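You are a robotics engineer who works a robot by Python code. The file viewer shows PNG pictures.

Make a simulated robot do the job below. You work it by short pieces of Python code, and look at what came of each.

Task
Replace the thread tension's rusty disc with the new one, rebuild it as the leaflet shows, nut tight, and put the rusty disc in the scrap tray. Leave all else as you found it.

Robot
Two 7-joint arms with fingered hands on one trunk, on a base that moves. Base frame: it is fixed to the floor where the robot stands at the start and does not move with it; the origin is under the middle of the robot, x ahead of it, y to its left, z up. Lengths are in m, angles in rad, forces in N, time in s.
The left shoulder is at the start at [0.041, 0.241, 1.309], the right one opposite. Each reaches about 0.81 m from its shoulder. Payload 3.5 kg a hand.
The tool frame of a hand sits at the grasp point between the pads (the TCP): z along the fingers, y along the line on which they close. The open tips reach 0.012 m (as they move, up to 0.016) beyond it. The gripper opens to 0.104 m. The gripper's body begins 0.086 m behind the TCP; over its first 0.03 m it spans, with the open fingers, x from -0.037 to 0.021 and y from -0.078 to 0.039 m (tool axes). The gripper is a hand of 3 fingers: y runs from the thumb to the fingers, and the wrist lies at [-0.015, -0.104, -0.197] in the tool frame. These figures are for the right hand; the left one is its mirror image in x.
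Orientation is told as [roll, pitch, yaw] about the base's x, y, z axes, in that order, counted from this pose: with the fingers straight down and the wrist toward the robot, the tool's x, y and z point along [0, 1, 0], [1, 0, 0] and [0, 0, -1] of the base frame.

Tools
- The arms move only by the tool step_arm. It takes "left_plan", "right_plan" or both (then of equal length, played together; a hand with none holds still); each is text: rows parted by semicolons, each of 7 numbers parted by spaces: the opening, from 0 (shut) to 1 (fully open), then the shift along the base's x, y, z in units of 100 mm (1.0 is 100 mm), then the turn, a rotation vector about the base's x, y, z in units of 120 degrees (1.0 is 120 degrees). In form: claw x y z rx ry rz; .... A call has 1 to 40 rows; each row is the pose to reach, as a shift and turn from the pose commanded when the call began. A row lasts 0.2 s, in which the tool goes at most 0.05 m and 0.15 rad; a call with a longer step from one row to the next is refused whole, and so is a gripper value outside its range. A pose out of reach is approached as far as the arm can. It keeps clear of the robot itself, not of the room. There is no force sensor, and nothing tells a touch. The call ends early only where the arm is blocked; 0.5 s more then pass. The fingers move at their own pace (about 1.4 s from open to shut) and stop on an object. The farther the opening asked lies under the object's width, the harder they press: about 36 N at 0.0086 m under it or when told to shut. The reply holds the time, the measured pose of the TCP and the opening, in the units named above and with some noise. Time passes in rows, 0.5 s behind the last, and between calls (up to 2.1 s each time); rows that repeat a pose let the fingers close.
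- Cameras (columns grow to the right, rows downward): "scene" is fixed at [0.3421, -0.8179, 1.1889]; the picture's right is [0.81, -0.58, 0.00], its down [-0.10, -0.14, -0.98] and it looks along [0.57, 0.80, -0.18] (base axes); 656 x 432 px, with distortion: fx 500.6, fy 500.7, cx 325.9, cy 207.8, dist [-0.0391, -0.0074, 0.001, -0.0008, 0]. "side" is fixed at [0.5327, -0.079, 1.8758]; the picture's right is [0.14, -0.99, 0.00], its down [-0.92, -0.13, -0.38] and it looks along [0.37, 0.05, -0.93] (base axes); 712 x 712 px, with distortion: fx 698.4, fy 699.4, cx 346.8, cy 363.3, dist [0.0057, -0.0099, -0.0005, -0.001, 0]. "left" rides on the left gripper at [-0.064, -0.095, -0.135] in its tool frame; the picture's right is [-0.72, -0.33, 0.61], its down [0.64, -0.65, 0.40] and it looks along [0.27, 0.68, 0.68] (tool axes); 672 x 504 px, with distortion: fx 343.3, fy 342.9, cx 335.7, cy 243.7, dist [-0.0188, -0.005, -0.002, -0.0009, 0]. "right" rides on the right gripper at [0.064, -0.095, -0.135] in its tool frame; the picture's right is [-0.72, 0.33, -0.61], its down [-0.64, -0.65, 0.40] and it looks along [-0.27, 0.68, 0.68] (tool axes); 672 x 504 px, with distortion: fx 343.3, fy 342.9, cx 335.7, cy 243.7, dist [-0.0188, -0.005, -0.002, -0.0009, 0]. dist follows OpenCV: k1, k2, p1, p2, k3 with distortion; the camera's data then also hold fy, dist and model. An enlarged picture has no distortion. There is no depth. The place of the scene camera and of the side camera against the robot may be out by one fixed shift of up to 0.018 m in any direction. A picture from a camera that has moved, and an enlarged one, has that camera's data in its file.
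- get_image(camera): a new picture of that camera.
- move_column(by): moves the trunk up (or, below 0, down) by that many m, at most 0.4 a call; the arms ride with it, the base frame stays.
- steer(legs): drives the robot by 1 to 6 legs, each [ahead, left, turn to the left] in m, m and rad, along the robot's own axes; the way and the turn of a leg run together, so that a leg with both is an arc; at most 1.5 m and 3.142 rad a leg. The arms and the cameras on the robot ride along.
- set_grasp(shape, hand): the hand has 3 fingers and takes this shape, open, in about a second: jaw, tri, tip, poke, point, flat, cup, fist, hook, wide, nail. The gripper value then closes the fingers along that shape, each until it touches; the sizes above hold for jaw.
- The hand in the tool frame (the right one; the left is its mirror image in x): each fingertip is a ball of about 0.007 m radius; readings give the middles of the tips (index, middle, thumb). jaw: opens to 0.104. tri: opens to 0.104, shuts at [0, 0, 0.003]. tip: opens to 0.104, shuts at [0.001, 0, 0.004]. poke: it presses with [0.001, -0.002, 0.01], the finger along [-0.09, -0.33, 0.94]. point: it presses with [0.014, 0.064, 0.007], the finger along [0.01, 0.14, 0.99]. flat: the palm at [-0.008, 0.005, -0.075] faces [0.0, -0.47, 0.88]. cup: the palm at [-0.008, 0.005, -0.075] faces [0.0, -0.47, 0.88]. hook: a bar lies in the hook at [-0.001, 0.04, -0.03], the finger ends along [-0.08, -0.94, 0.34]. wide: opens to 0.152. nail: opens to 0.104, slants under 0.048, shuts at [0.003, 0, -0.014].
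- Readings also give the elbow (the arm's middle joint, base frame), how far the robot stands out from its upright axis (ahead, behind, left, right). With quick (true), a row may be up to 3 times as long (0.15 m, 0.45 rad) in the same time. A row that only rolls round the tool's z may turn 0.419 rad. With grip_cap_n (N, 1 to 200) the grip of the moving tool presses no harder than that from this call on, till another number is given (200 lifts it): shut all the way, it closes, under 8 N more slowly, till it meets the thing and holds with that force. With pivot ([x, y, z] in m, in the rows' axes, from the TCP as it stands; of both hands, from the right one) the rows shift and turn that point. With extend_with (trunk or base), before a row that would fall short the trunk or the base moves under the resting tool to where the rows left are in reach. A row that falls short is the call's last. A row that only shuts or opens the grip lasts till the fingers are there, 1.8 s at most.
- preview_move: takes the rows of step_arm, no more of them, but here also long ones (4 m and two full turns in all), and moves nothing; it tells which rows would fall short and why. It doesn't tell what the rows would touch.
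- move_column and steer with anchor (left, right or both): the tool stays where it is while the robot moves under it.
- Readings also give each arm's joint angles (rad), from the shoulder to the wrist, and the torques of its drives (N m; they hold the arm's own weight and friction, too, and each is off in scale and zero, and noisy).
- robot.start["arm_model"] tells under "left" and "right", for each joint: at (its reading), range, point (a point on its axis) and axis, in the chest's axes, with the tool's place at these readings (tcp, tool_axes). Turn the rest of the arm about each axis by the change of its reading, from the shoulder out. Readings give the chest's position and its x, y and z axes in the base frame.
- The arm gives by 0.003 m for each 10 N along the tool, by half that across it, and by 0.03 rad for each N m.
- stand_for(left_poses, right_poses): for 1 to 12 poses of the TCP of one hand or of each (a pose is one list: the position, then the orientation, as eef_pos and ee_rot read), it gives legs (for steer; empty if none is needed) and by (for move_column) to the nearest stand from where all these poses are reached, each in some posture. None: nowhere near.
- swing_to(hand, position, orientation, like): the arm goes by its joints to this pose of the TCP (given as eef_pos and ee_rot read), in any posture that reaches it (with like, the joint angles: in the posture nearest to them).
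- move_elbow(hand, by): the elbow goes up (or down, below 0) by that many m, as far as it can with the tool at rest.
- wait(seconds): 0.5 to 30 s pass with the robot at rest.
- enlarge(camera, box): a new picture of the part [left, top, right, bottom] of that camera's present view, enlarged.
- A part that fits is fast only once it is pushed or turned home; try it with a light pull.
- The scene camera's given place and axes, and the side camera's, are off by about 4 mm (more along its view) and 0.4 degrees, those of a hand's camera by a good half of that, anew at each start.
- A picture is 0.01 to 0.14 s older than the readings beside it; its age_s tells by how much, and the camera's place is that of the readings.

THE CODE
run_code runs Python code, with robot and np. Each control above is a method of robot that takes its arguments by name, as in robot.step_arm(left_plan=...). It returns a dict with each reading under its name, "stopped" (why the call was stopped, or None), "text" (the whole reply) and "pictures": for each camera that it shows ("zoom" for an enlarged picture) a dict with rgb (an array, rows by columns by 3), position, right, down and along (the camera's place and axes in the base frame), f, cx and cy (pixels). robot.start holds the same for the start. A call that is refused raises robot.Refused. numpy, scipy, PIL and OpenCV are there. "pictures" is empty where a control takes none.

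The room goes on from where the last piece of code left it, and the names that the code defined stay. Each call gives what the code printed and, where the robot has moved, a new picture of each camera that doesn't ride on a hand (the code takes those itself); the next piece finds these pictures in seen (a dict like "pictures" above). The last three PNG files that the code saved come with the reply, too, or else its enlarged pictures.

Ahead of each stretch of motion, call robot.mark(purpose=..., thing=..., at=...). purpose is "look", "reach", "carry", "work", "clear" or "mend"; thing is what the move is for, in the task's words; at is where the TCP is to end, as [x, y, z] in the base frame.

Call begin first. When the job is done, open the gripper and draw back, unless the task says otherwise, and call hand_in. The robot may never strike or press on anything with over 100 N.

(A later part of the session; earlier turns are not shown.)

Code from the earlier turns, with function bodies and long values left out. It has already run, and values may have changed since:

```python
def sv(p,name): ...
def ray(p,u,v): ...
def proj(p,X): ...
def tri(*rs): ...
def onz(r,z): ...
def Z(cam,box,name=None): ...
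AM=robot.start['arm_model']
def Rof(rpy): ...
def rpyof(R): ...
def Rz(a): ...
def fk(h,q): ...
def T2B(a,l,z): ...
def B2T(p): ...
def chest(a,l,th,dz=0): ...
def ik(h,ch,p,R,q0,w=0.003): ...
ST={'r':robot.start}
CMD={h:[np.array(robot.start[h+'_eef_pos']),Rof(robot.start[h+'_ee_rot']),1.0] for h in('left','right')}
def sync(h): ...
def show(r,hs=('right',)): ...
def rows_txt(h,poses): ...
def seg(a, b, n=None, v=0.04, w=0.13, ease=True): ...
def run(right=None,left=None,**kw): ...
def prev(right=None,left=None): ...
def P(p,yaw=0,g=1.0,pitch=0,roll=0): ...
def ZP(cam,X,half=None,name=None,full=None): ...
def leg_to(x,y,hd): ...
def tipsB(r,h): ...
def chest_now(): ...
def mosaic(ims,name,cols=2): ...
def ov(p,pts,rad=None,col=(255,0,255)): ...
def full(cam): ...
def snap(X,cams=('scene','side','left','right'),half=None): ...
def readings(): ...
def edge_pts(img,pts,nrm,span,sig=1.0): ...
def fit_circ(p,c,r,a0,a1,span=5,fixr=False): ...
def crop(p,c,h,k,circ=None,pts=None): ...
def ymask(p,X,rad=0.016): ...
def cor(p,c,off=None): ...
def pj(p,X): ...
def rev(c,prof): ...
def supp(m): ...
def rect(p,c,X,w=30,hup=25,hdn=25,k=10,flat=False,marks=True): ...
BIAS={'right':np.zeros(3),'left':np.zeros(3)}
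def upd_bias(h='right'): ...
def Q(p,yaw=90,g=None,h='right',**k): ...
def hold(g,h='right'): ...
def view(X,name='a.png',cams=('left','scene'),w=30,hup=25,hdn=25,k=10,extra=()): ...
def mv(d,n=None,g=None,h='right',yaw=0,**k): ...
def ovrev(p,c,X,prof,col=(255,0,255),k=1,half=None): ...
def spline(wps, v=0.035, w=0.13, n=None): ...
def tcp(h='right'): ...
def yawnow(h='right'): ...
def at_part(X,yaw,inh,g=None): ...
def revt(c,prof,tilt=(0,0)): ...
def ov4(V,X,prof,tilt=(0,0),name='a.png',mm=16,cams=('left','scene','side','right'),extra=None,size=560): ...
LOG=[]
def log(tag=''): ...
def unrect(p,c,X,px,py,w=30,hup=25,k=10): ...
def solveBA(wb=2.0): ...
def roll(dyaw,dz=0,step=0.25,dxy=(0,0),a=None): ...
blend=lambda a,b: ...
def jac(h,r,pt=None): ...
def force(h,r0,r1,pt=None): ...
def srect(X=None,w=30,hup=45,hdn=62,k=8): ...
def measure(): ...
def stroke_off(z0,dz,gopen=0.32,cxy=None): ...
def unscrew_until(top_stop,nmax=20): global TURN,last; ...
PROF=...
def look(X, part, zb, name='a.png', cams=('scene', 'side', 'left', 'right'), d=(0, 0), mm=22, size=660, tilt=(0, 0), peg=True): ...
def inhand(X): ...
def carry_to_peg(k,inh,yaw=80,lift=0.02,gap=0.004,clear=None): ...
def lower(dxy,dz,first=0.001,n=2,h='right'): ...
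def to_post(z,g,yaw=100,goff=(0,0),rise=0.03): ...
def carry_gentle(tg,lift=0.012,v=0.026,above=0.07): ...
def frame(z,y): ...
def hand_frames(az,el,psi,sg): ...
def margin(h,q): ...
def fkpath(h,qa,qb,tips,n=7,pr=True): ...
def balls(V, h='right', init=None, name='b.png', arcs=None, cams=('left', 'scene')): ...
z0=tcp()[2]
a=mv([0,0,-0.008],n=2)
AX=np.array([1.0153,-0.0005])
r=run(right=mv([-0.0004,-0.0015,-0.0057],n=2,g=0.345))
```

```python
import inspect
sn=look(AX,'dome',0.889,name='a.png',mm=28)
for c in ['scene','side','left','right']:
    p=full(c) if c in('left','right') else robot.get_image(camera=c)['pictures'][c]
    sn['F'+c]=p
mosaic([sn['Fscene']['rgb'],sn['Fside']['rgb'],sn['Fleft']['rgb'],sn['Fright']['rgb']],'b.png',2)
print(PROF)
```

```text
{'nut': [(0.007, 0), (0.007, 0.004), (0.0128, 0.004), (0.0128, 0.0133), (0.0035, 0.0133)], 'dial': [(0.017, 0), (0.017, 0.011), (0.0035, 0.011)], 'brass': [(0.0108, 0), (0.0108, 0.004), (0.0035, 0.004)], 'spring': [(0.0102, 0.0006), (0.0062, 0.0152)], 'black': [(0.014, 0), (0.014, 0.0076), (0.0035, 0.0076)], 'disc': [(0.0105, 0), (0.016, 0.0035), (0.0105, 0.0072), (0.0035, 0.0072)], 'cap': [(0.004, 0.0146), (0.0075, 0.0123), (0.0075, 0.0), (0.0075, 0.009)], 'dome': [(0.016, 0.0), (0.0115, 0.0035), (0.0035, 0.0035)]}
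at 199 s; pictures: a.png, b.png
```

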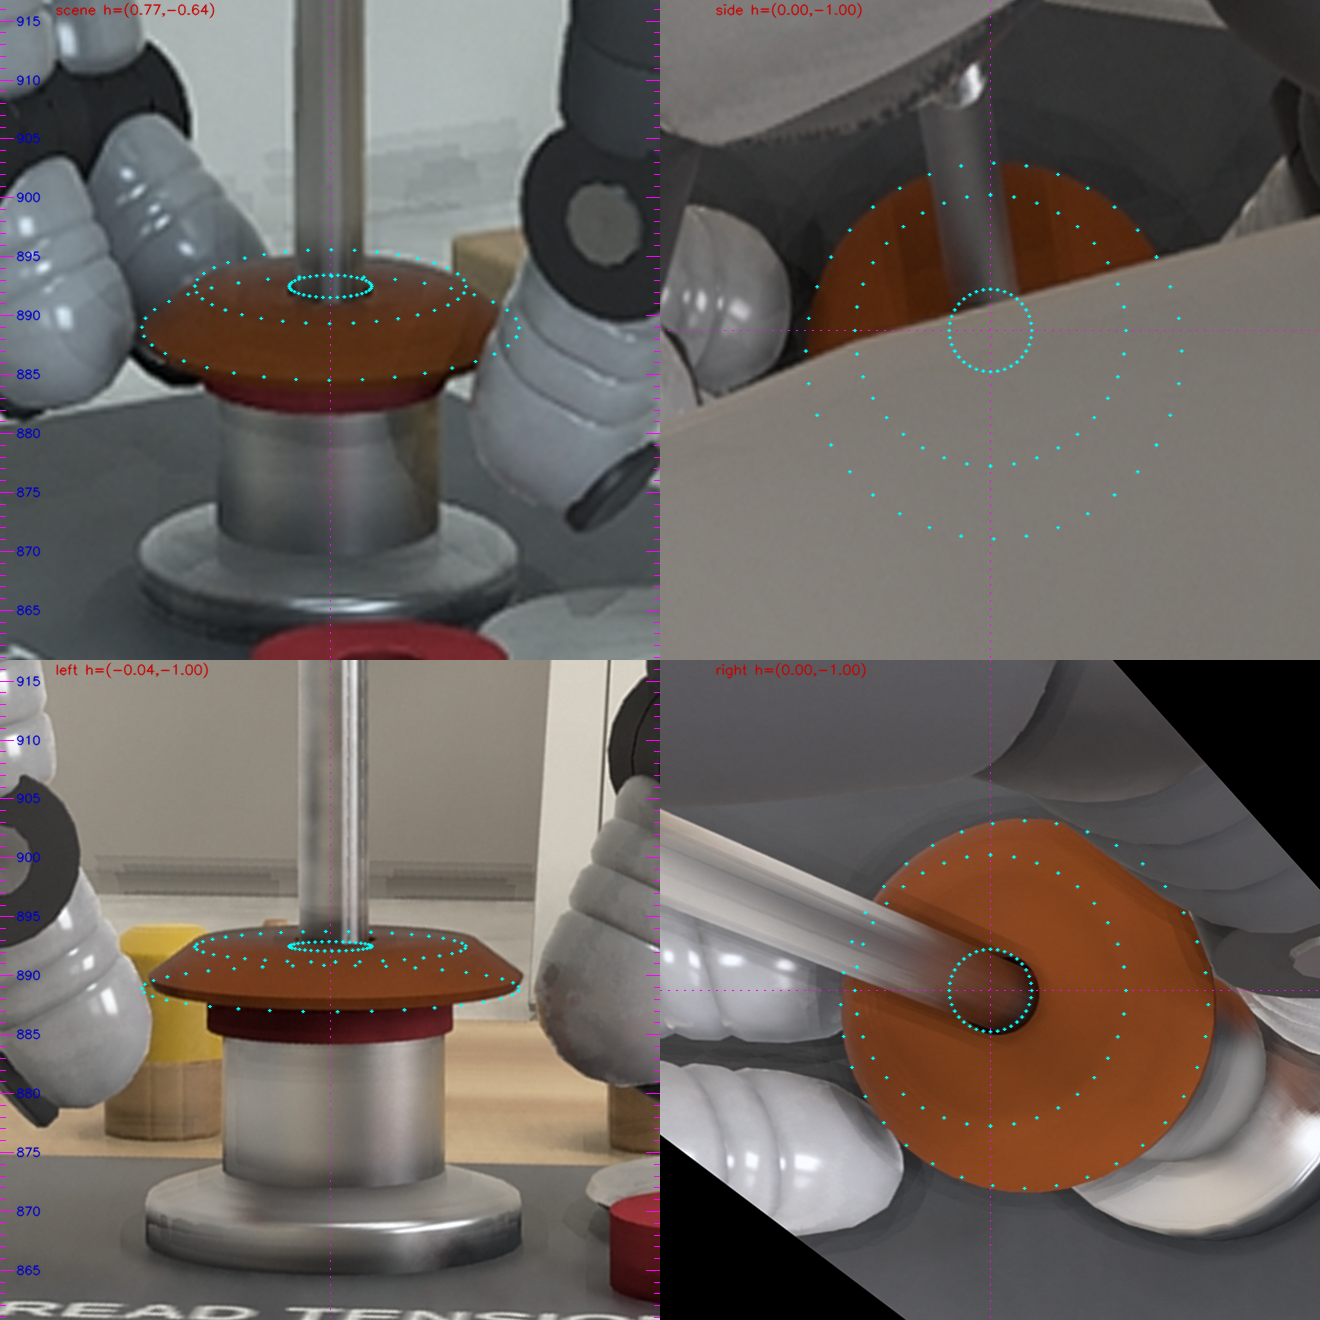

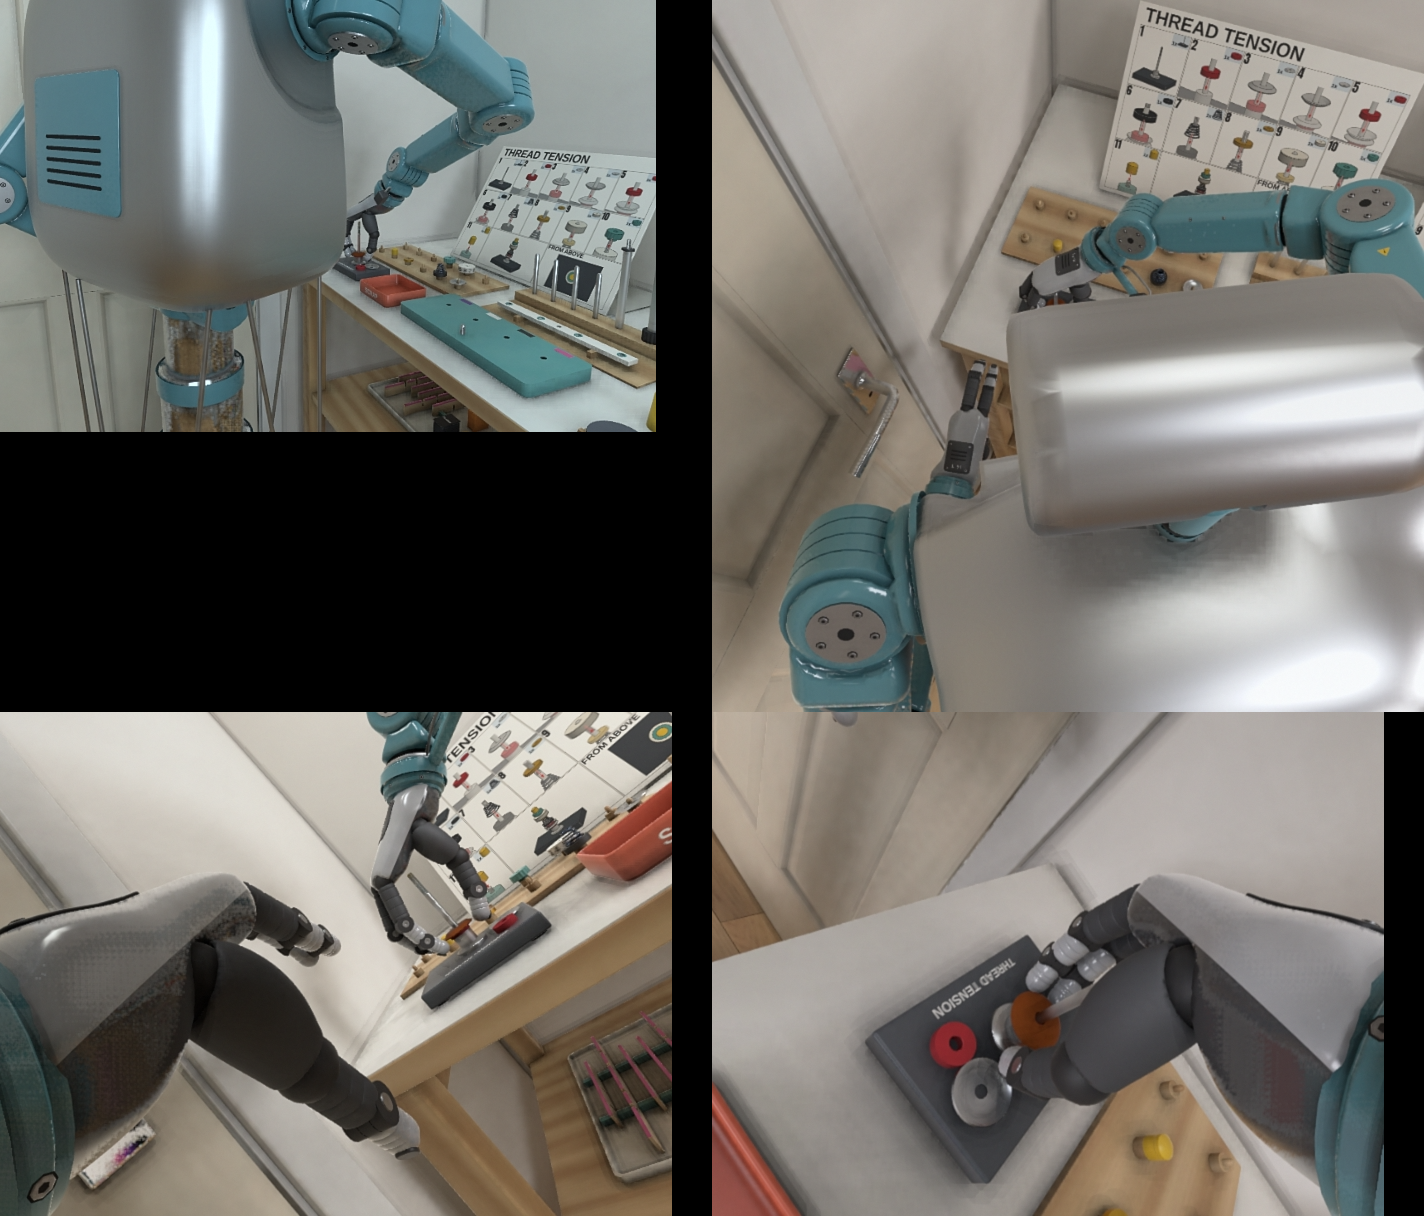

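```python
robot.mark(purpose="reach",thing="rusty disc",at=[1.0143,-0.0035,0.891])
r=run(right=hold(0.0),grip_cap_n=7);log('close')
sn=look(AX,'dome',0.889,name='a.png',mm=28)
```

```text
close t=200.6 pos [1.0143, -0.0035, 0.891] yaw 99.9 meas-cmd [-1.7 -1.8 -1.3] rot [-1.  3. -2.] w 20.1 tips [[8.5, 15.8, 3.2], [-8.7, 15.0, 3.3], [1.3, -14.8, 2.4]] tq [13.9, -0.06, 5.28, 0.92, 0.33, 0.69, 0.03]
at 201 s; pictures: scene, side, a.png
```

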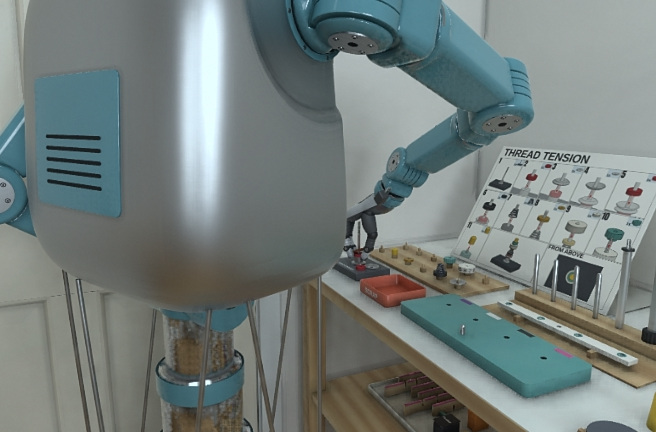

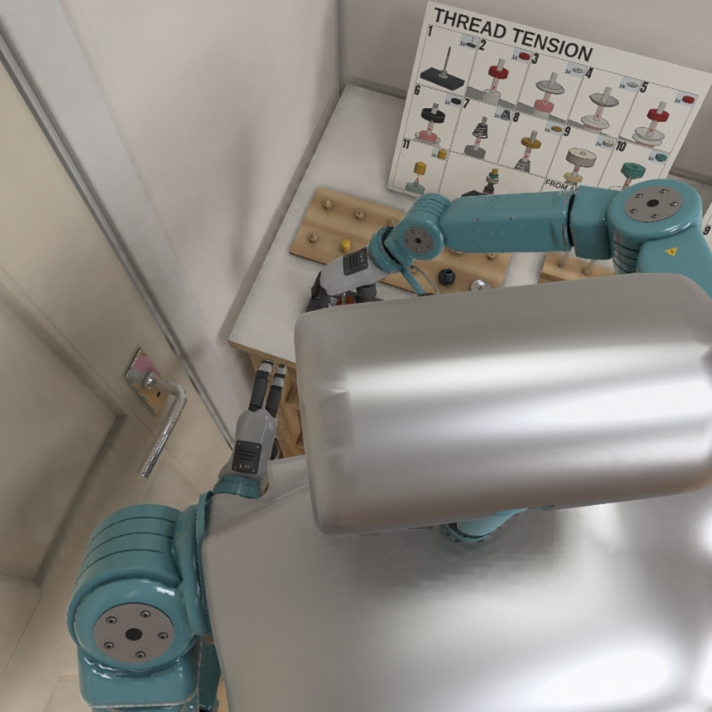

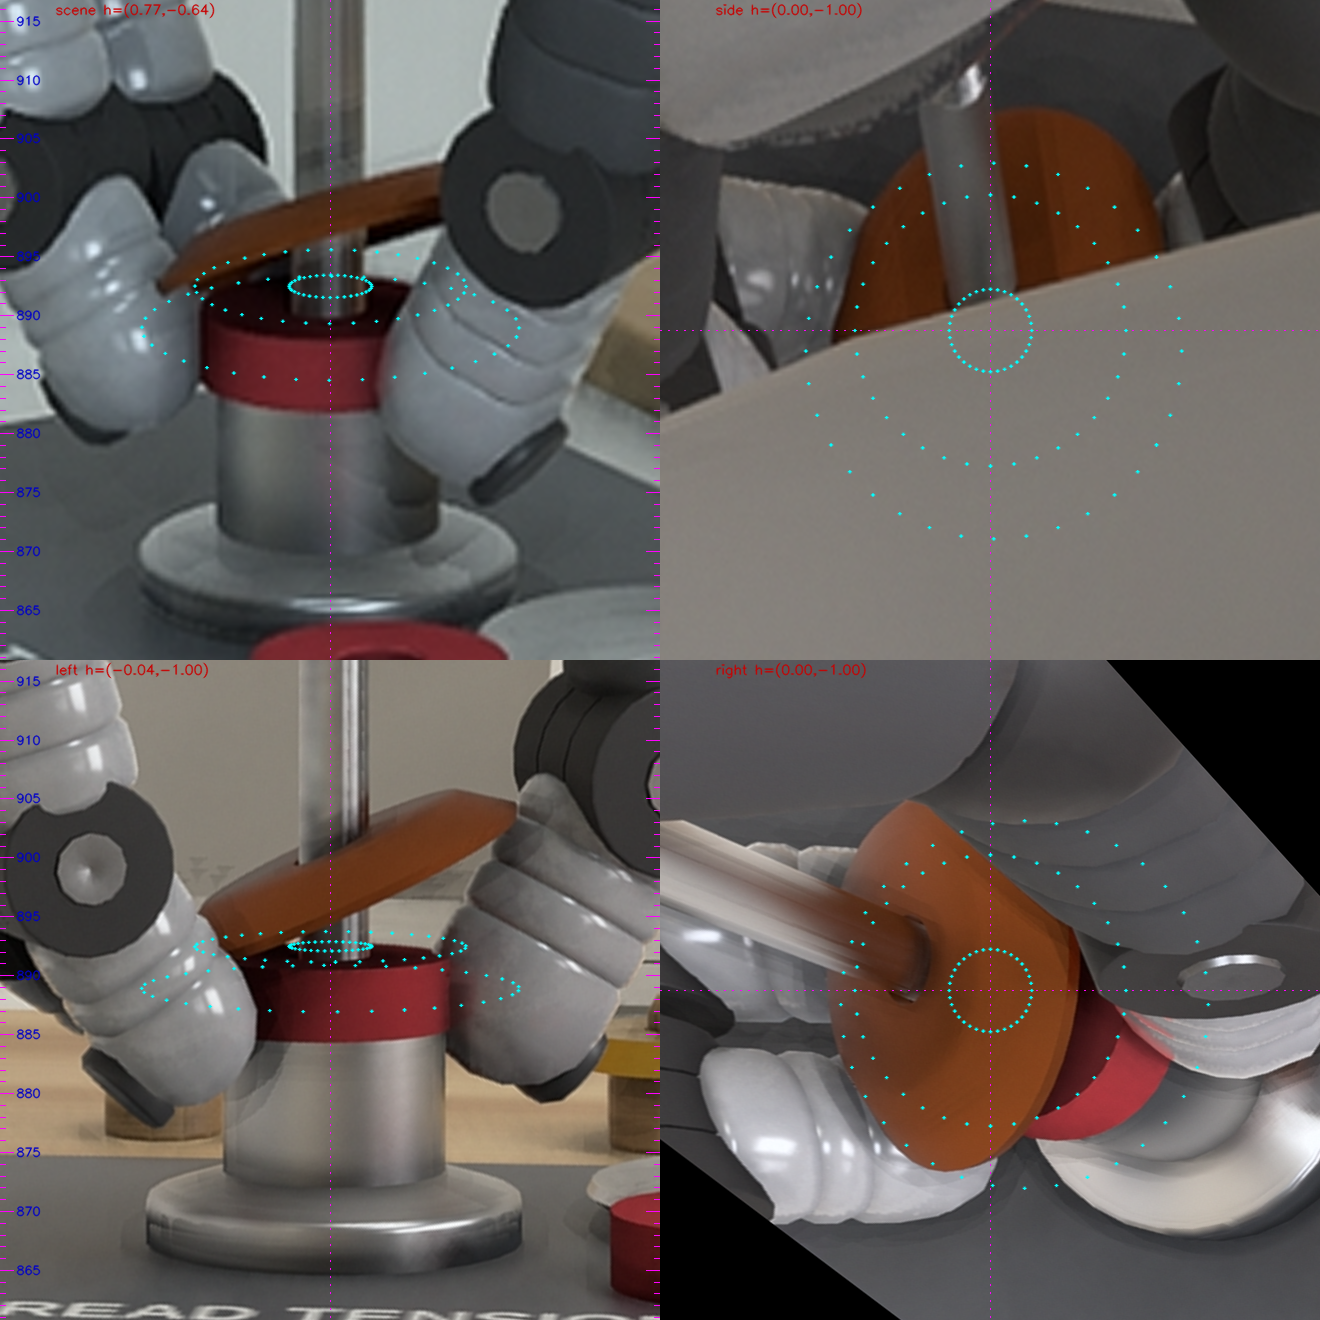

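```python
f=full('left')
C=np.r_[AX,0.94]
p=ZP('left',C,half=110,full=f)
im=rect(p,'left',C,70,70,75,7)
f2=ZP('scene',C,half=54)
im2=rect(f2,'scene',C,70,70,75,7)
mosaic([im,im2],'a.png',2)
```

```text
at 201 s; pictures: a.png
```

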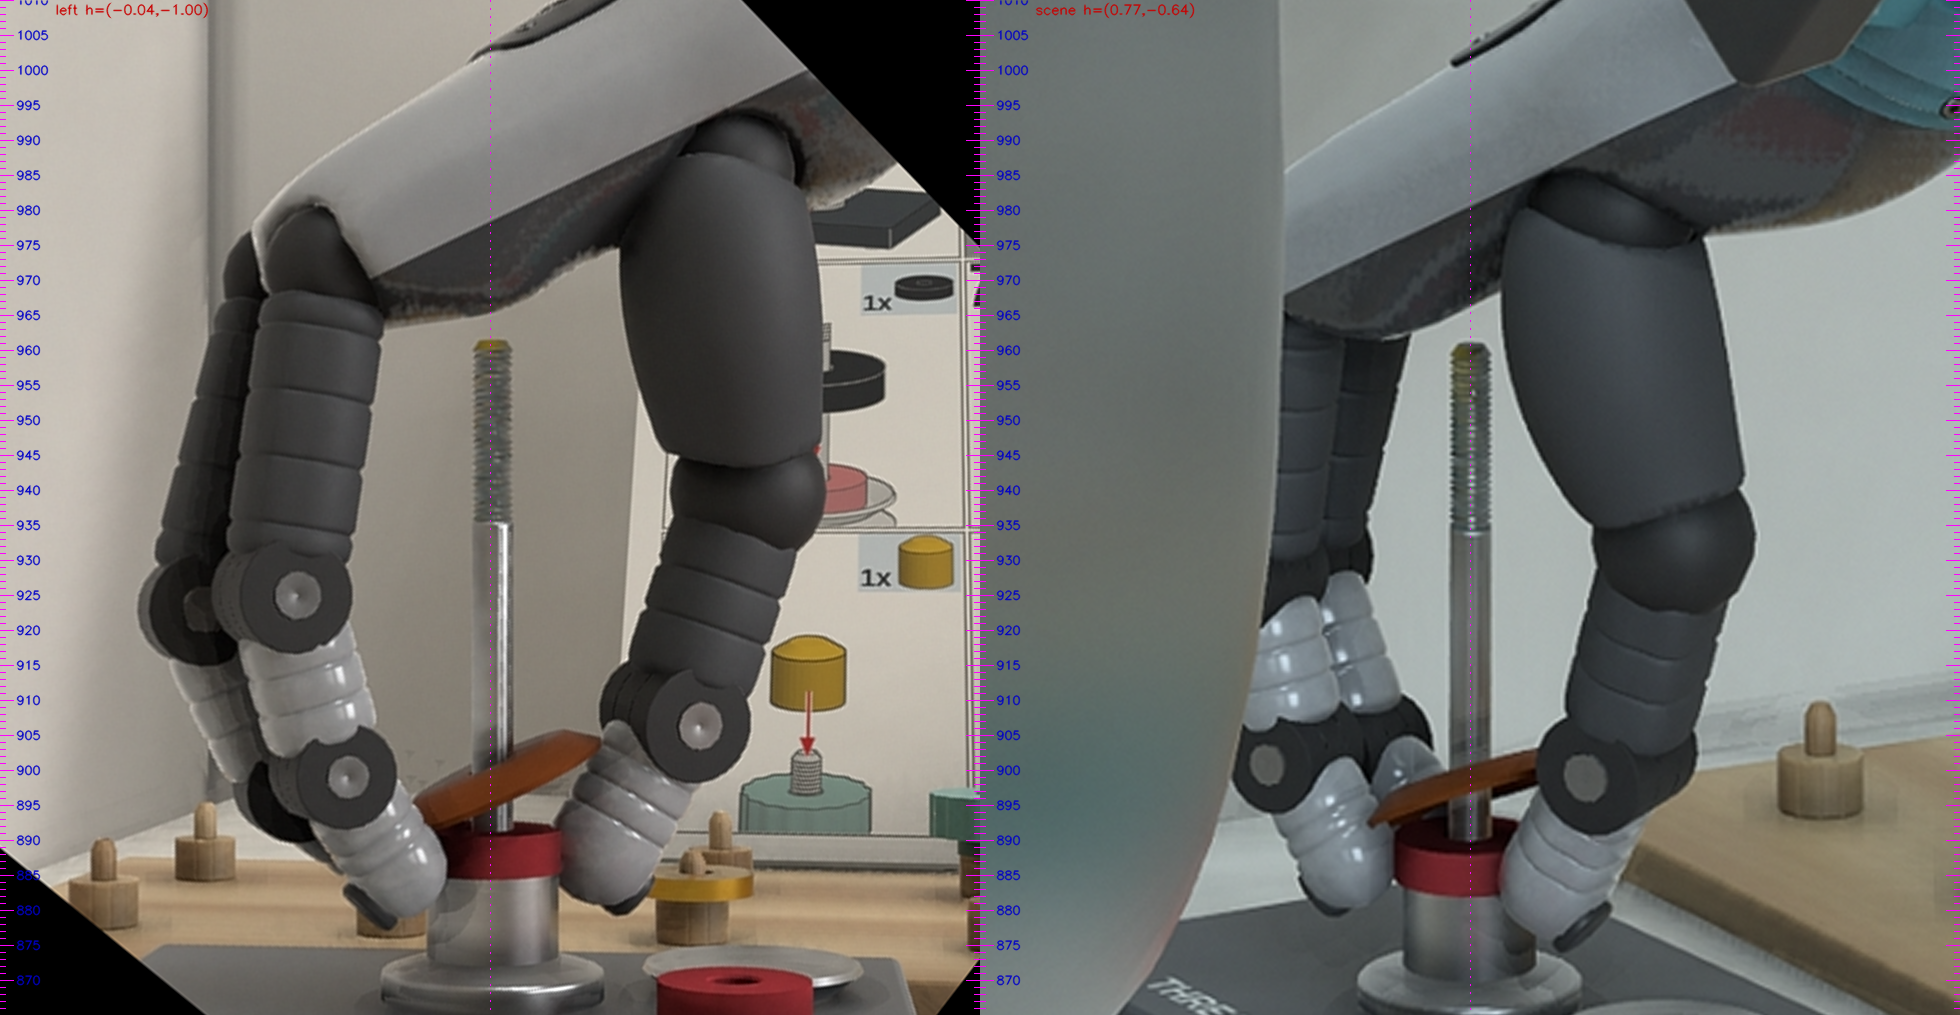

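```python
for tag,c,y,e,r in LOG:
    t=np.array(r['right_fingertips'])*1000
    print('%-14s t=%5.1f z=%.4f w %5.1f  idx %s mid %s th %s  ymid %.2f'%(tag,r['clock'],r['right_eef_pos'][2],r['right_width']*1000,np.round(t[0],1),np.round(t[1],1),np.round(t[2],1),((t[0,1]+t[1,1])/2+t[2,1])/2))
print(ST['r']['text'])
```

```text
open           t= 26.3 z=0.8779 w  27.5  idx [ 9.1 20.8  4. ] mid [-8.7 21.1  3.9] th [  0.1 -22.1   2.6]  ymid -0.57
at nut         t= 30.4 z=0.9526 w  38.6  idx [ 9.5 26.6  3.8] mid [-9.3 27.4  4. ] th [ -0.5 -28.1   3.2]  ymid -0.55
grip           t= 32.0 z=0.9529 w  16.1  idx [ 8.6 14.9  3.9] mid [-9.3 15.   4.3] th [  1.5 -17.8   3.8]  ymid -1.43
turn           t= 33.9 z=0.9524 w  15.8  idx [ 9.3 12.7  4. ] mid [-9.3 15.   4.3] th [  1.5 -17.8   3.8]  ymid -1.98
turn           t= 36.7 z=0.9519 w  14.4  idx [ 9.3 12.7  4. ] mid [-9.3 15.   4.3] th [  1.8 -17.5   3.3]  ymid -1.83
stroke         t= 44.3 z=0.9529 w  15.2  idx [ 9.3 12.7  4. ] mid [-8.9 12.9  4.8] th [  0.5 -17.9   2.1]  ymid -2.55
stroke         t= 51.8 z=0.9535 w  15.8  idx [ 9.2 12.2  2.9] mid [-8.8 16.1  3.9] th [  1.2 -16.2   1.8]  ymid -1.02
stroke         t= 59.6 z=0.9538 w  15.8  idx [ 8.3 11.   3.8] mid [-8.2 16.7  3.1] th [  1.8 -15.6   1.8]  ymid -0.88
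open           t= 60.8 z=0.9531 w  33.6  idx [ 7.7 24.   4.2] mid [-8.2 24.   4.2] th [  0.6 -24.9   3.8]  ymid -0.45
stroke         t= 72.8 z=0.9540 w  19.3  idx [ 9.8 15.4  3.6] mid [-8.9 13.9  2.5] th [  1.  -17.5   1.5]  ymid -1.43
stroke         t= 80.4 z=0.9545 w  17.4  idx [10.5 14.7  5.1] mid [-8.9 16.2  3.1] th [  1.9 -17.1   3.3]  ymid -0.83
stroke         t= 87.8 z=0.9542 w  14.3  idx [ 9.2 12.6  4.1] mid [-9.  13.5  4.1] th [  3.2 -15.2   2.6]  ymid -1.07
stroke         t= 95.2 z=0.9554 w  17.4  idx [ 9.2 16.1  3.5] mid [-9.6 15.1  3.4] th [  0.9 -16.8   3.1]  ymid -0.60
pull           t=119.4 z=0.9614 w  17.0  idx [ 8.7 14.7  4.2] mid [-8.3 15.6  3.7] th [ -1.2 -16.8   2.7]  ymid -0.83
hover          t=123.3 z=0.8923 w  17.0  idx [ 9.2 14.1  3.8] mid [-8.3 15.6  3.7] th [ -0.8 -16.7   2.7]  ymid -0.92
down           t=124.8 z=0.8828 w  16.6  idx [ 9.2 14.1  3.8] mid [-10.   15.2   3.8] th [ -0.8 -16.7   2.7]  ymid -1.03
open           t=126.6 z=0.8814 w  37.1  idx [ 9.  26.4  4.4] mid [-8.4 25.9  3.3] th [ -0.3 -26.4   3.3]  ymid -0.12
pre            t=129.6 z=0.9386 w  48.2  idx [ 9.1 32.   3.9] mid [-9.8 30.9  4.2] th [ -0.3 -32.1   3.2]  ymid -0.32
grip           t=131.3 z=0.9387 w  27.5  idx [ 9.7 20.3  4.1] mid [-8.7 18.9  3.6] th [  0.1 -21.8   3. ]  ymid -1.10
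hover          t=134.8 z=0.8912 w  25.2  idx [ 9.7 20.3  4.1] mid [-7.1 19.3  3.3] th [  0.1 -21.8   3. ]  ymid -1.00
down           t=136.1 z=0.8770 w  25.3  idx [ 9.7 20.3  4.1] mid [-7.1 19.3  3.3] th [  0.1 -21.8   3. ]  ymid -1.00
open           t=137.9 z=0.8749 w  44.0  idx [ 8.1 28.7  3.7] mid [-8.7 28.5  3.1] th [ -1.2 -30.2   3.2]  ymid -0.80
pre            t=141.0 z=0.9302 w  36.1  idx [ 7.7 24.6  3.9] mid [-9.3 25.5  3.5] th [ -0.1 -25.1   2.3]  ymid -0.03
grip           t=142.6 z=0.9303 w  14.0  idx [ 8.7 12.9  3.3] mid [-8.9 10.3  3.2] th [ -0.4 -18.4   2.8]  ymid -3.40
hover          t=145.4 z=0.8828 w  12.9  idx [ 8.8 12.3  4. ] mid [-9.5  8.9  3.7] th [ -0.4 -18.4   2.8]  ymid -3.90
down           t=146.4 z=0.8741 w  12.9  idx [ 8.8 12.3  4. ] mid [-9.5  8.9  3.7] th [ -0.4 -18.4   2.8]  ymid -3.90
open           t=147.8 z=0.8742 w  31.5  idx [ 8.1 23.2  3.8] mid [-9.  22.6  3.7] th [ -0.3 -23.8   2.6]  ymid -0.45
pre            t=150.3 z=0.9222 w  31.5  idx [ 8.1 23.2  3.8] mid [-9.  22.6  3.7] th [ -0.3 -23.8   2.6]  ymid -0.45
grip           t=153.0 z=0.9228 w   4.9  idx [9.4 7.9 4. ] mid [-9.5  8.3  3.7] th [ -0.7 -12.5   3. ]  ymid -2.20
up             t=154.6 z=0.9757 w   1.6  idx [7.6 2.8 4.2] mid [-8.3  3.2  3.2] th [-0.1 -6.3  1. ]  ymid -1.65
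pre            t=156.9 z=0.9100 w  40.4  idx [ 9.2 27.3  4.1] mid [-8.5 28.6  4.2] th [ -0.2 -29.    3.1]  ymid -0.52
grip           t=158.3 z=0.9101 w  20.3  idx [ 9.2 15.9  3.6] mid [-9.  14.3  2.7] th [  0.6 -18.7   3.1]  ymid -1.80
up             t=160.0 z=0.9678 w  18.4  idx [ 9.2 15.9  3.6] mid [-7.7 14.6  3.5] th [  0.6 -18.7   3.1]  ymid -1.73
hover          t=164.0 z=0.8884 w  17.8  idx [ 9.2 15.9  3.6] mid [-9.7 14.3  3.9] th [ -1.3 -19.    3.5]  ymid -1.95
down           t=165.2 z=0.8757 w  17.8  idx [ 9.2 15.9  3.6] mid [-9.7 14.3  3.9] th [ -0.3 -18.4   3.2]  ymid -1.65
open           t=167.0 z=0.8759 w  39.2  idx [ 9.3 27.3  4.7] mid [-8.8 28.   4.4] th [ -0.5 -27.8   3.3]  ymid -0.07
pre            t=174.8 z=0.9022 w  44.0  idx [ 9.6 29.5  3.9] mid [-8.6 30.4  3.6] th [  0.9 -30.5   3.1]  ymid -0.28
grip           t=176.5 z=0.9004 w  25.5  idx [ 7.4 18.2  3.5] mid [-9.4 17.4  3.9] th [ -0.6 -20.9   2.4]  ymid -1.55
up             t=178.4 z=0.9635 w   0.0  idx [9.3 5.2 3.7] mid [-8.9  3.8  4. ] th [ 0.2 -8.3  3.4]  ymid -1.90
pre            t=181.2 z=0.8981 w  42.5  idx [ 9.2 28.5  4.6] mid [-9.1 28.3  4.2] th [  0.7 -30.8   2.4]  ymid -1.20
grip           t=182.6 z=0.8982 w  24.1  idx [ 9.8 19.1  4.5] mid [-9.3 17.7  4. ] th [ -0.3 -18.4   3.3]  ymid 0.00
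up             t=184.0 z=0.9151 w  24.4  idx [ 9.8 19.1  4.5] mid [-7.9 18.4  4.1] th [ -0.3 -18.4   3.3]  ymid 0.18
up             t=185.1 z=0.9225 w  24.5  idx [ 9.5 19.7  4.5] mid [-7.9 18.4  4.1] th [  0.2 -17.1   1.4]  ymid 0.97
up             t=187.1 z=0.9698 w  22.6  idx [ 8.5 18.8  4.4] mid [-9.  17.1  3.6] th [ -0.2 -18.2   2.6]  ymid -0.12
nail           t=189.0 z=0.9696 w  94.4  idx [ 0.7 56.9  2.9] mid [ -8.8  -4.2 -45. ] th [  1.  -54.8   2.9]  ymid -14.23
pre            t=190.5 z=0.9544 w  43.4  idx [  1.3  29.7 -13.1] mid [ -8.6  -2.9 -48.4] th [  1.3 -28.6 -14.9]  ymid -7.60
tri            t=191.4 z=0.9541 w  91.6  idx [ 6.7 58.4  3.3] mid [-9.1 48.8  5.8] th [  0.6 -58.3   2.1]  ymid -2.35
pre            t=193.4 z=0.8933 w  39.9  idx [ 7.5 25.8  2.3] mid [-8.6 26.7  2.8] th [ -0.2 -24.8   2.6]  ymid 0.72
pre2           t=193.9 z=0.8932 w  36.6  idx [ 9.2 25.   4.5] mid [-9.3 25.3  4.9] th [ -0.1 -26.3   2.7]  ymid -0.58
grip           t=195.7 z=0.8913 w  20.8  idx [ 8.7 15.7  3.2] mid [-9.1 14.6  3.8] th [ -0.8 -13.8   0.6]  ymid 0.67
up             t=196.6 z=0.9010 w  18.6  idx [ 8.7 15.7  3.2] mid [-9.  12.6  2.5] th [  0.6 -16.1   2.2]  ymid -0.98
open           t=198.3 z=0.8972 w  40.8  idx [ 9.3 27.7  4.1] mid [-9.6 27.2  4.4] th [ -0.1 -28.7   3.1]  ymid -0.62
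pre            t=199.2 z=0.8910 w  35.3  idx [ 8.  24.5  4.3] mid [-9.6 24.7  4.1] th [ -0.2 -24.4   2.9]  ymid 0.10
close          t=200.6 z=0.8910 w  20.1  idx [ 8.5 15.8  3.2] mid [-8.7 15.   3.3] th [  1.3 -14.8   2.4]  ymid 0.30
clock: 200.6
left_eef_pos: [0.8353, 0.0752, 0.9116]
left_ee_rot: [-0.004, -0.835, -0.001]
left_width: 0.1029
left_shape: tri
left_fingertips: [[-0.0081, 0.0539, 0.0043], [0.0086, 0.06, 0.0045], [0.0003, -0.0599, 0.002]]
left_joint angles: [-0.693, 0.225, -0.208, 2.066, -0.105, 0.194, 0.122]
left_joint torques: [-2.0, 0.88, -0.67, 4.46, 0.18, 0.94, -0.01]
left_elbow: [0.3618, 0.0873, 1.0727]
right_eef_pos: [1.0143, -0.0035, 0.891]
right_ee_rot: [0.003, -0.026, 1.743]
right_width: 0.0201
right_shape: tri
right_fingertips: [[0.0085, 0.0158, 0.0032], [-0.0087, 0.015, 0.0033], [0.0013, -0.0148, 0.0024]]
right_joint angles: [1.332, 0.319, -1.887, 1.346, 1.761, -0.504, -0.593]
right_joint torques: [13.9, -0.06, 5.28, 0.92, 0.33, 0.69, 0.03]
right_elbow: [0.9873, -0.3506, 1.2119]
right joints allow a turn about the tool's z of: [0.0, -0.873]
trunk travel left (down, up): [-0.403, 0.351]
robot x, y, heading: [0.59, -0.1605, 0.316]
stands out: [0.51, 0.24, 0.361, 0.382]
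chest position: [0.6087, -0.1504, 1.3096]
chest axes: [[0.9475, 0.314, -0.0601], [-0.3146, 0.9492, 0.0], [0.0571, 0.0189, 0.9982]]
at 201 s; pictures: none, as the robot has not moved
```

```python
PN=np.array([0.0013,0.0005,-0.0083])
def Qp(X,yaw,g,pt=PN,h='right',pitch=0,roll=0):
    R=Rof(np.radians([roll,pitch,yaw]));return [np.array(X,float)-R@pt+BIAS[h],R,g]
a=hold(0.42)
up=Qp([*AX,0.9135],100,0.42,roll=20)
path=a+seg(a[-1],up,n=4)
fin=Qp([*AX,0.8885],100,0.43,roll=20)
print(up[0],fin[0],fin[1].round(2))
print(prev(right=path+seg(up,fin,n=3)))
q,e,pts=ik('right',chest_now(),fin[0],fin[1],np.array(ST['r']['right_joint angles']));print(q.round(2),e,pts.round(3),AM['right']['range'])
```

```text
[ 1.0148 -0.0005  0.9061] [ 1.0148 -0.0005  0.8811] [[-0.93 -0.17 -0.34]
 [-0.16  0.98 -0.06]
 [ 0.34  0.   -0.94]]
every row is in reach
right fingertips at the last pose, as now bent (base frame): [[1.002, 0.013, 0.88], [1.018, 0.015, 0.874], [1.015, -0.015, 0.878]]
[ 1.18  0.13 -1.64  0.81  2.11 -0.98 -0.96] 0.0001885195363587438 [[ 0.763 -0.226  1.308]
 [ 1.005 -0.101  1.175]
 [ 1.109  0.133  1.061]] [[-1.15192, 2.96706], [-0.40143, 2.56563], [-2.56563, 2.56563], [0.03491, 2.51327], [-2.86234, 2.86234], [-2.00713, 2.00713], [-3.00197, 3.00197]]
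at 201 s; pictures: scene, side
```

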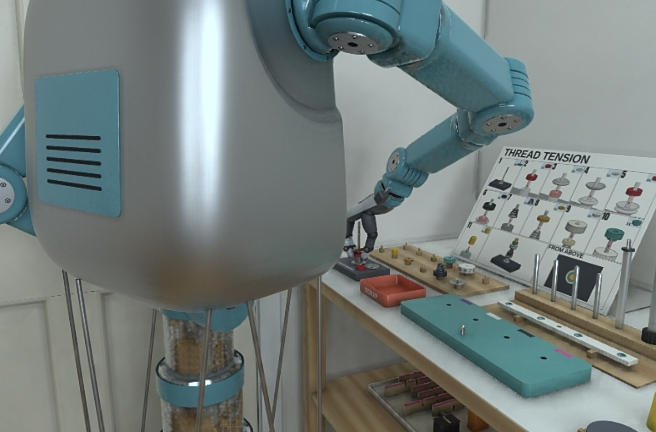

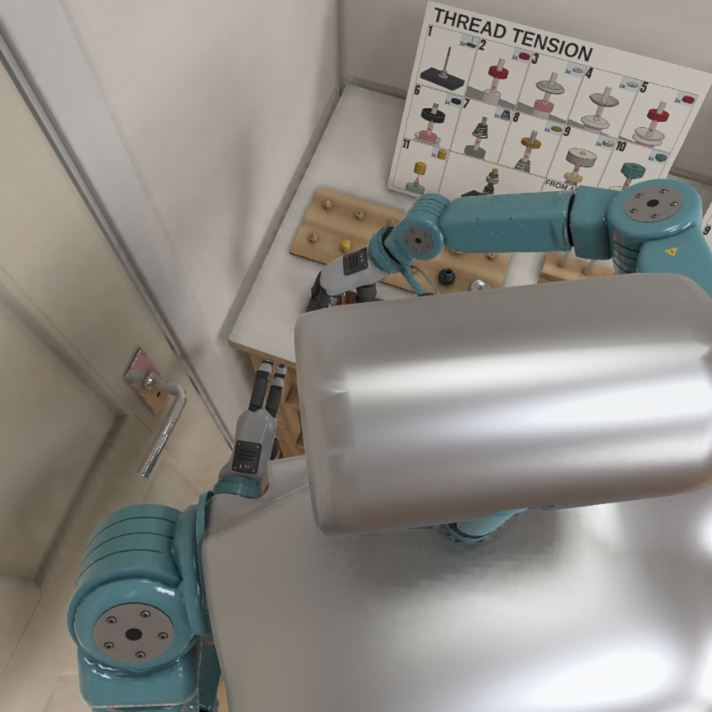

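```python
robot.mark(purpose="mend",thing="rusty disc",at=[1.014,-0.001,0.881])
r=run(right=path);log('up')
r=robot.set_grasp(shape='nail',hand='right');ST['r']=r;CMD['right'][2]=1.0;log('nail')
sn0=view([*AX,0.90],name='b.png',w=70,hup=75,hdn=40,k=6)
```

```text
up t=203.0 pos [1.0141, -0.0029, 0.9049] yaw 99.6 meas-cmd [-0.7 -2.4 -1.2] rot [ 2. -1. -6.] w 42.4 tips [[9.2, 28.1, 4.3], [-9.4, 28.8, 4.1], [0.7, -29.7, 2.7]] tq [14.8, -0.26, 3.98, 1.76, 0.53, 0.33, 0.05]
nail t=203.9 pos [1.0142, -0.0029, 0.9047] yaw 99.6 meas-cmd [-0.6 -2.4 -1.4] rot [ 1. -3. -6.] w 97.8 tips [[-0.3, 58.0, 1.8], [-9.0, -3.3, -43.9], [-0.6, -59.2, 2.1]] tq [14.7, 0.26, 4.13, 1.32, 0.61, 0.24, -0.01]
at 204 s; pictures: scene, side, b.png
```

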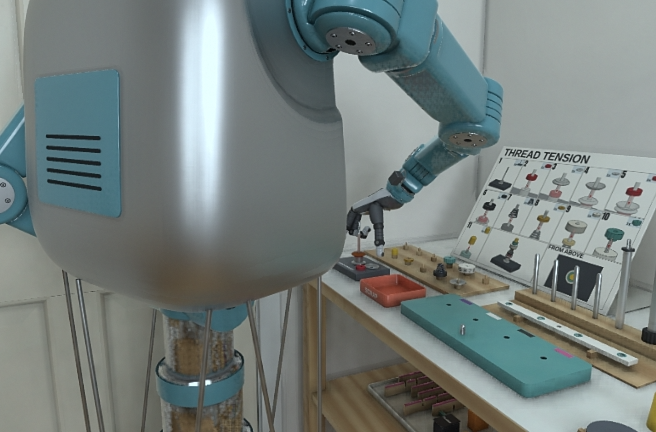

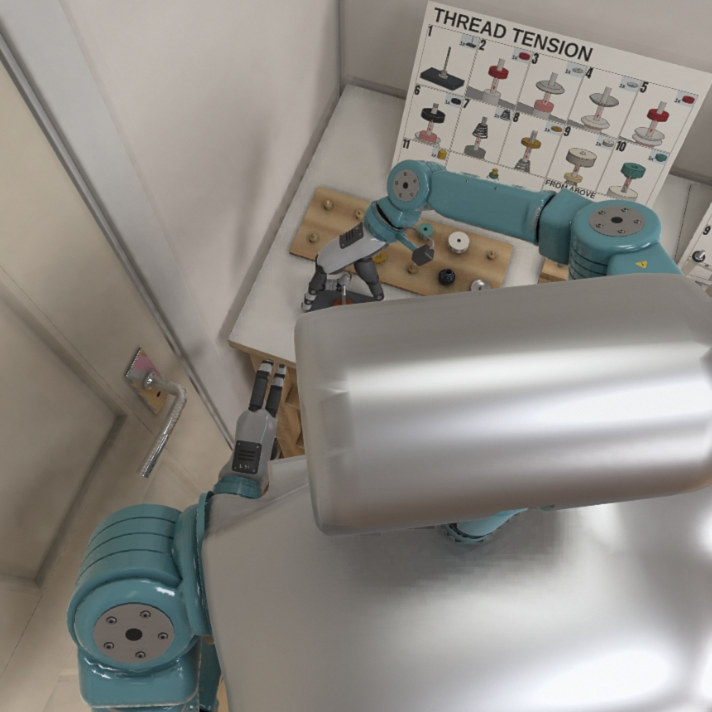

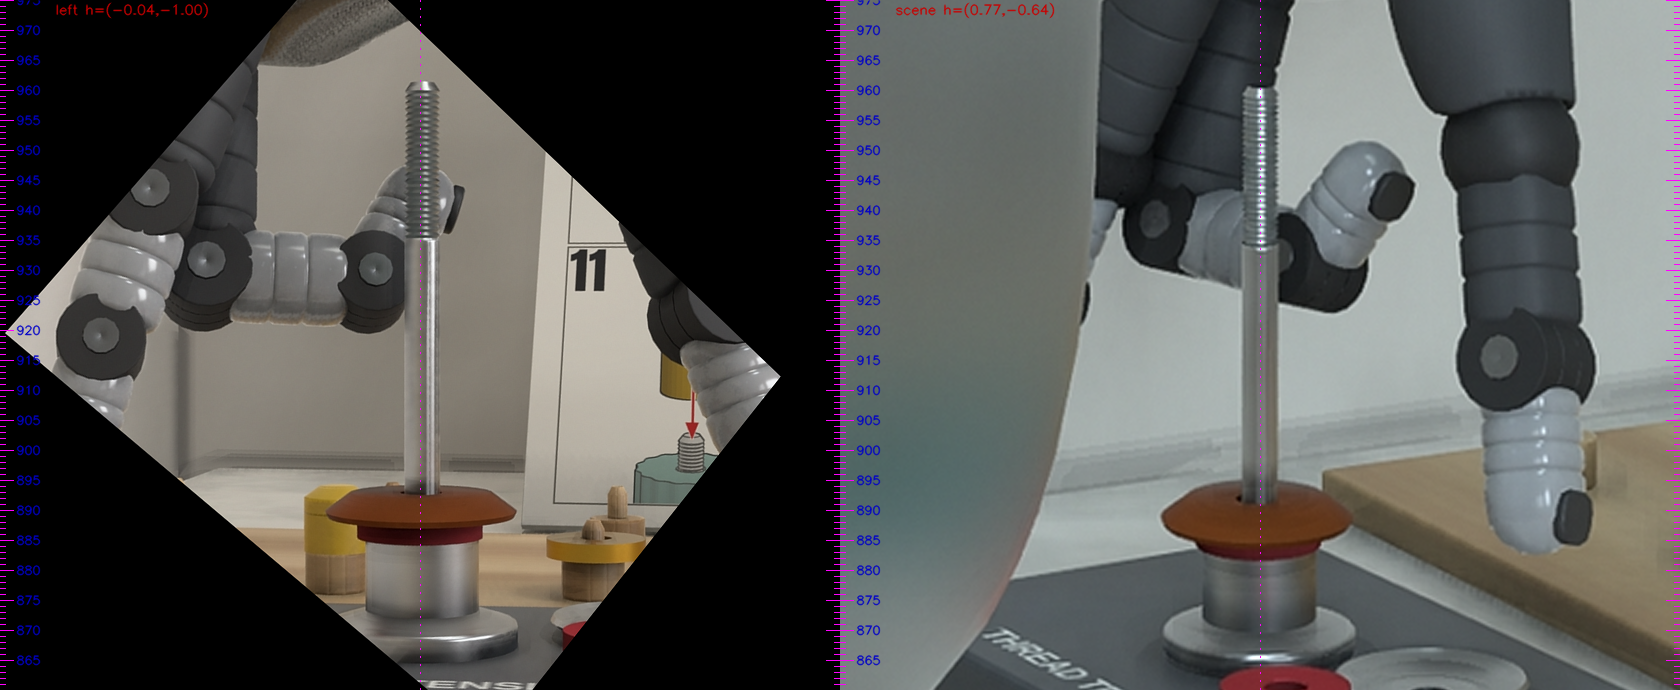

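```python
robot.mark(purpose="reach",thing="rusty disc",at=[1.014,-0.001,0.882])
c=CMD['right']
pre=Qp([AX[0],AX[1]+0.0008,0.8900],100,0.42,roll=20)
m=[c[0]+[0,0.0004,-0.004],c[1],0.42]
path=seg(c,m,n=4,ease=False)+seg(m,pre,n=4)
r=run(right=path);log('pre')
sn=look(AX,'dome',0.889,name='a.png',mm=34)
sn0=view([*AX,0.96],name='b.png',w=30,hup=25,hdn=25,k=10,extra=())
```

```text
pre t=205.9 pos [1.0137, 0.0005, 0.8822] yaw 99.6 meas-cmd [-1.1  0.2 -0.4] rot [ 1. -3. -6.] w 44.0 tips [[1.2, 29.5, -14.2], [-8.9, -4.9, -46.9], [1.2, -29.6, -15.0]] tq [14.11, -0.85, 3.85, 1.23, 0.52, 0.26, -0.07]
at 206 s; pictures: scene, side, a.png, b.png
```

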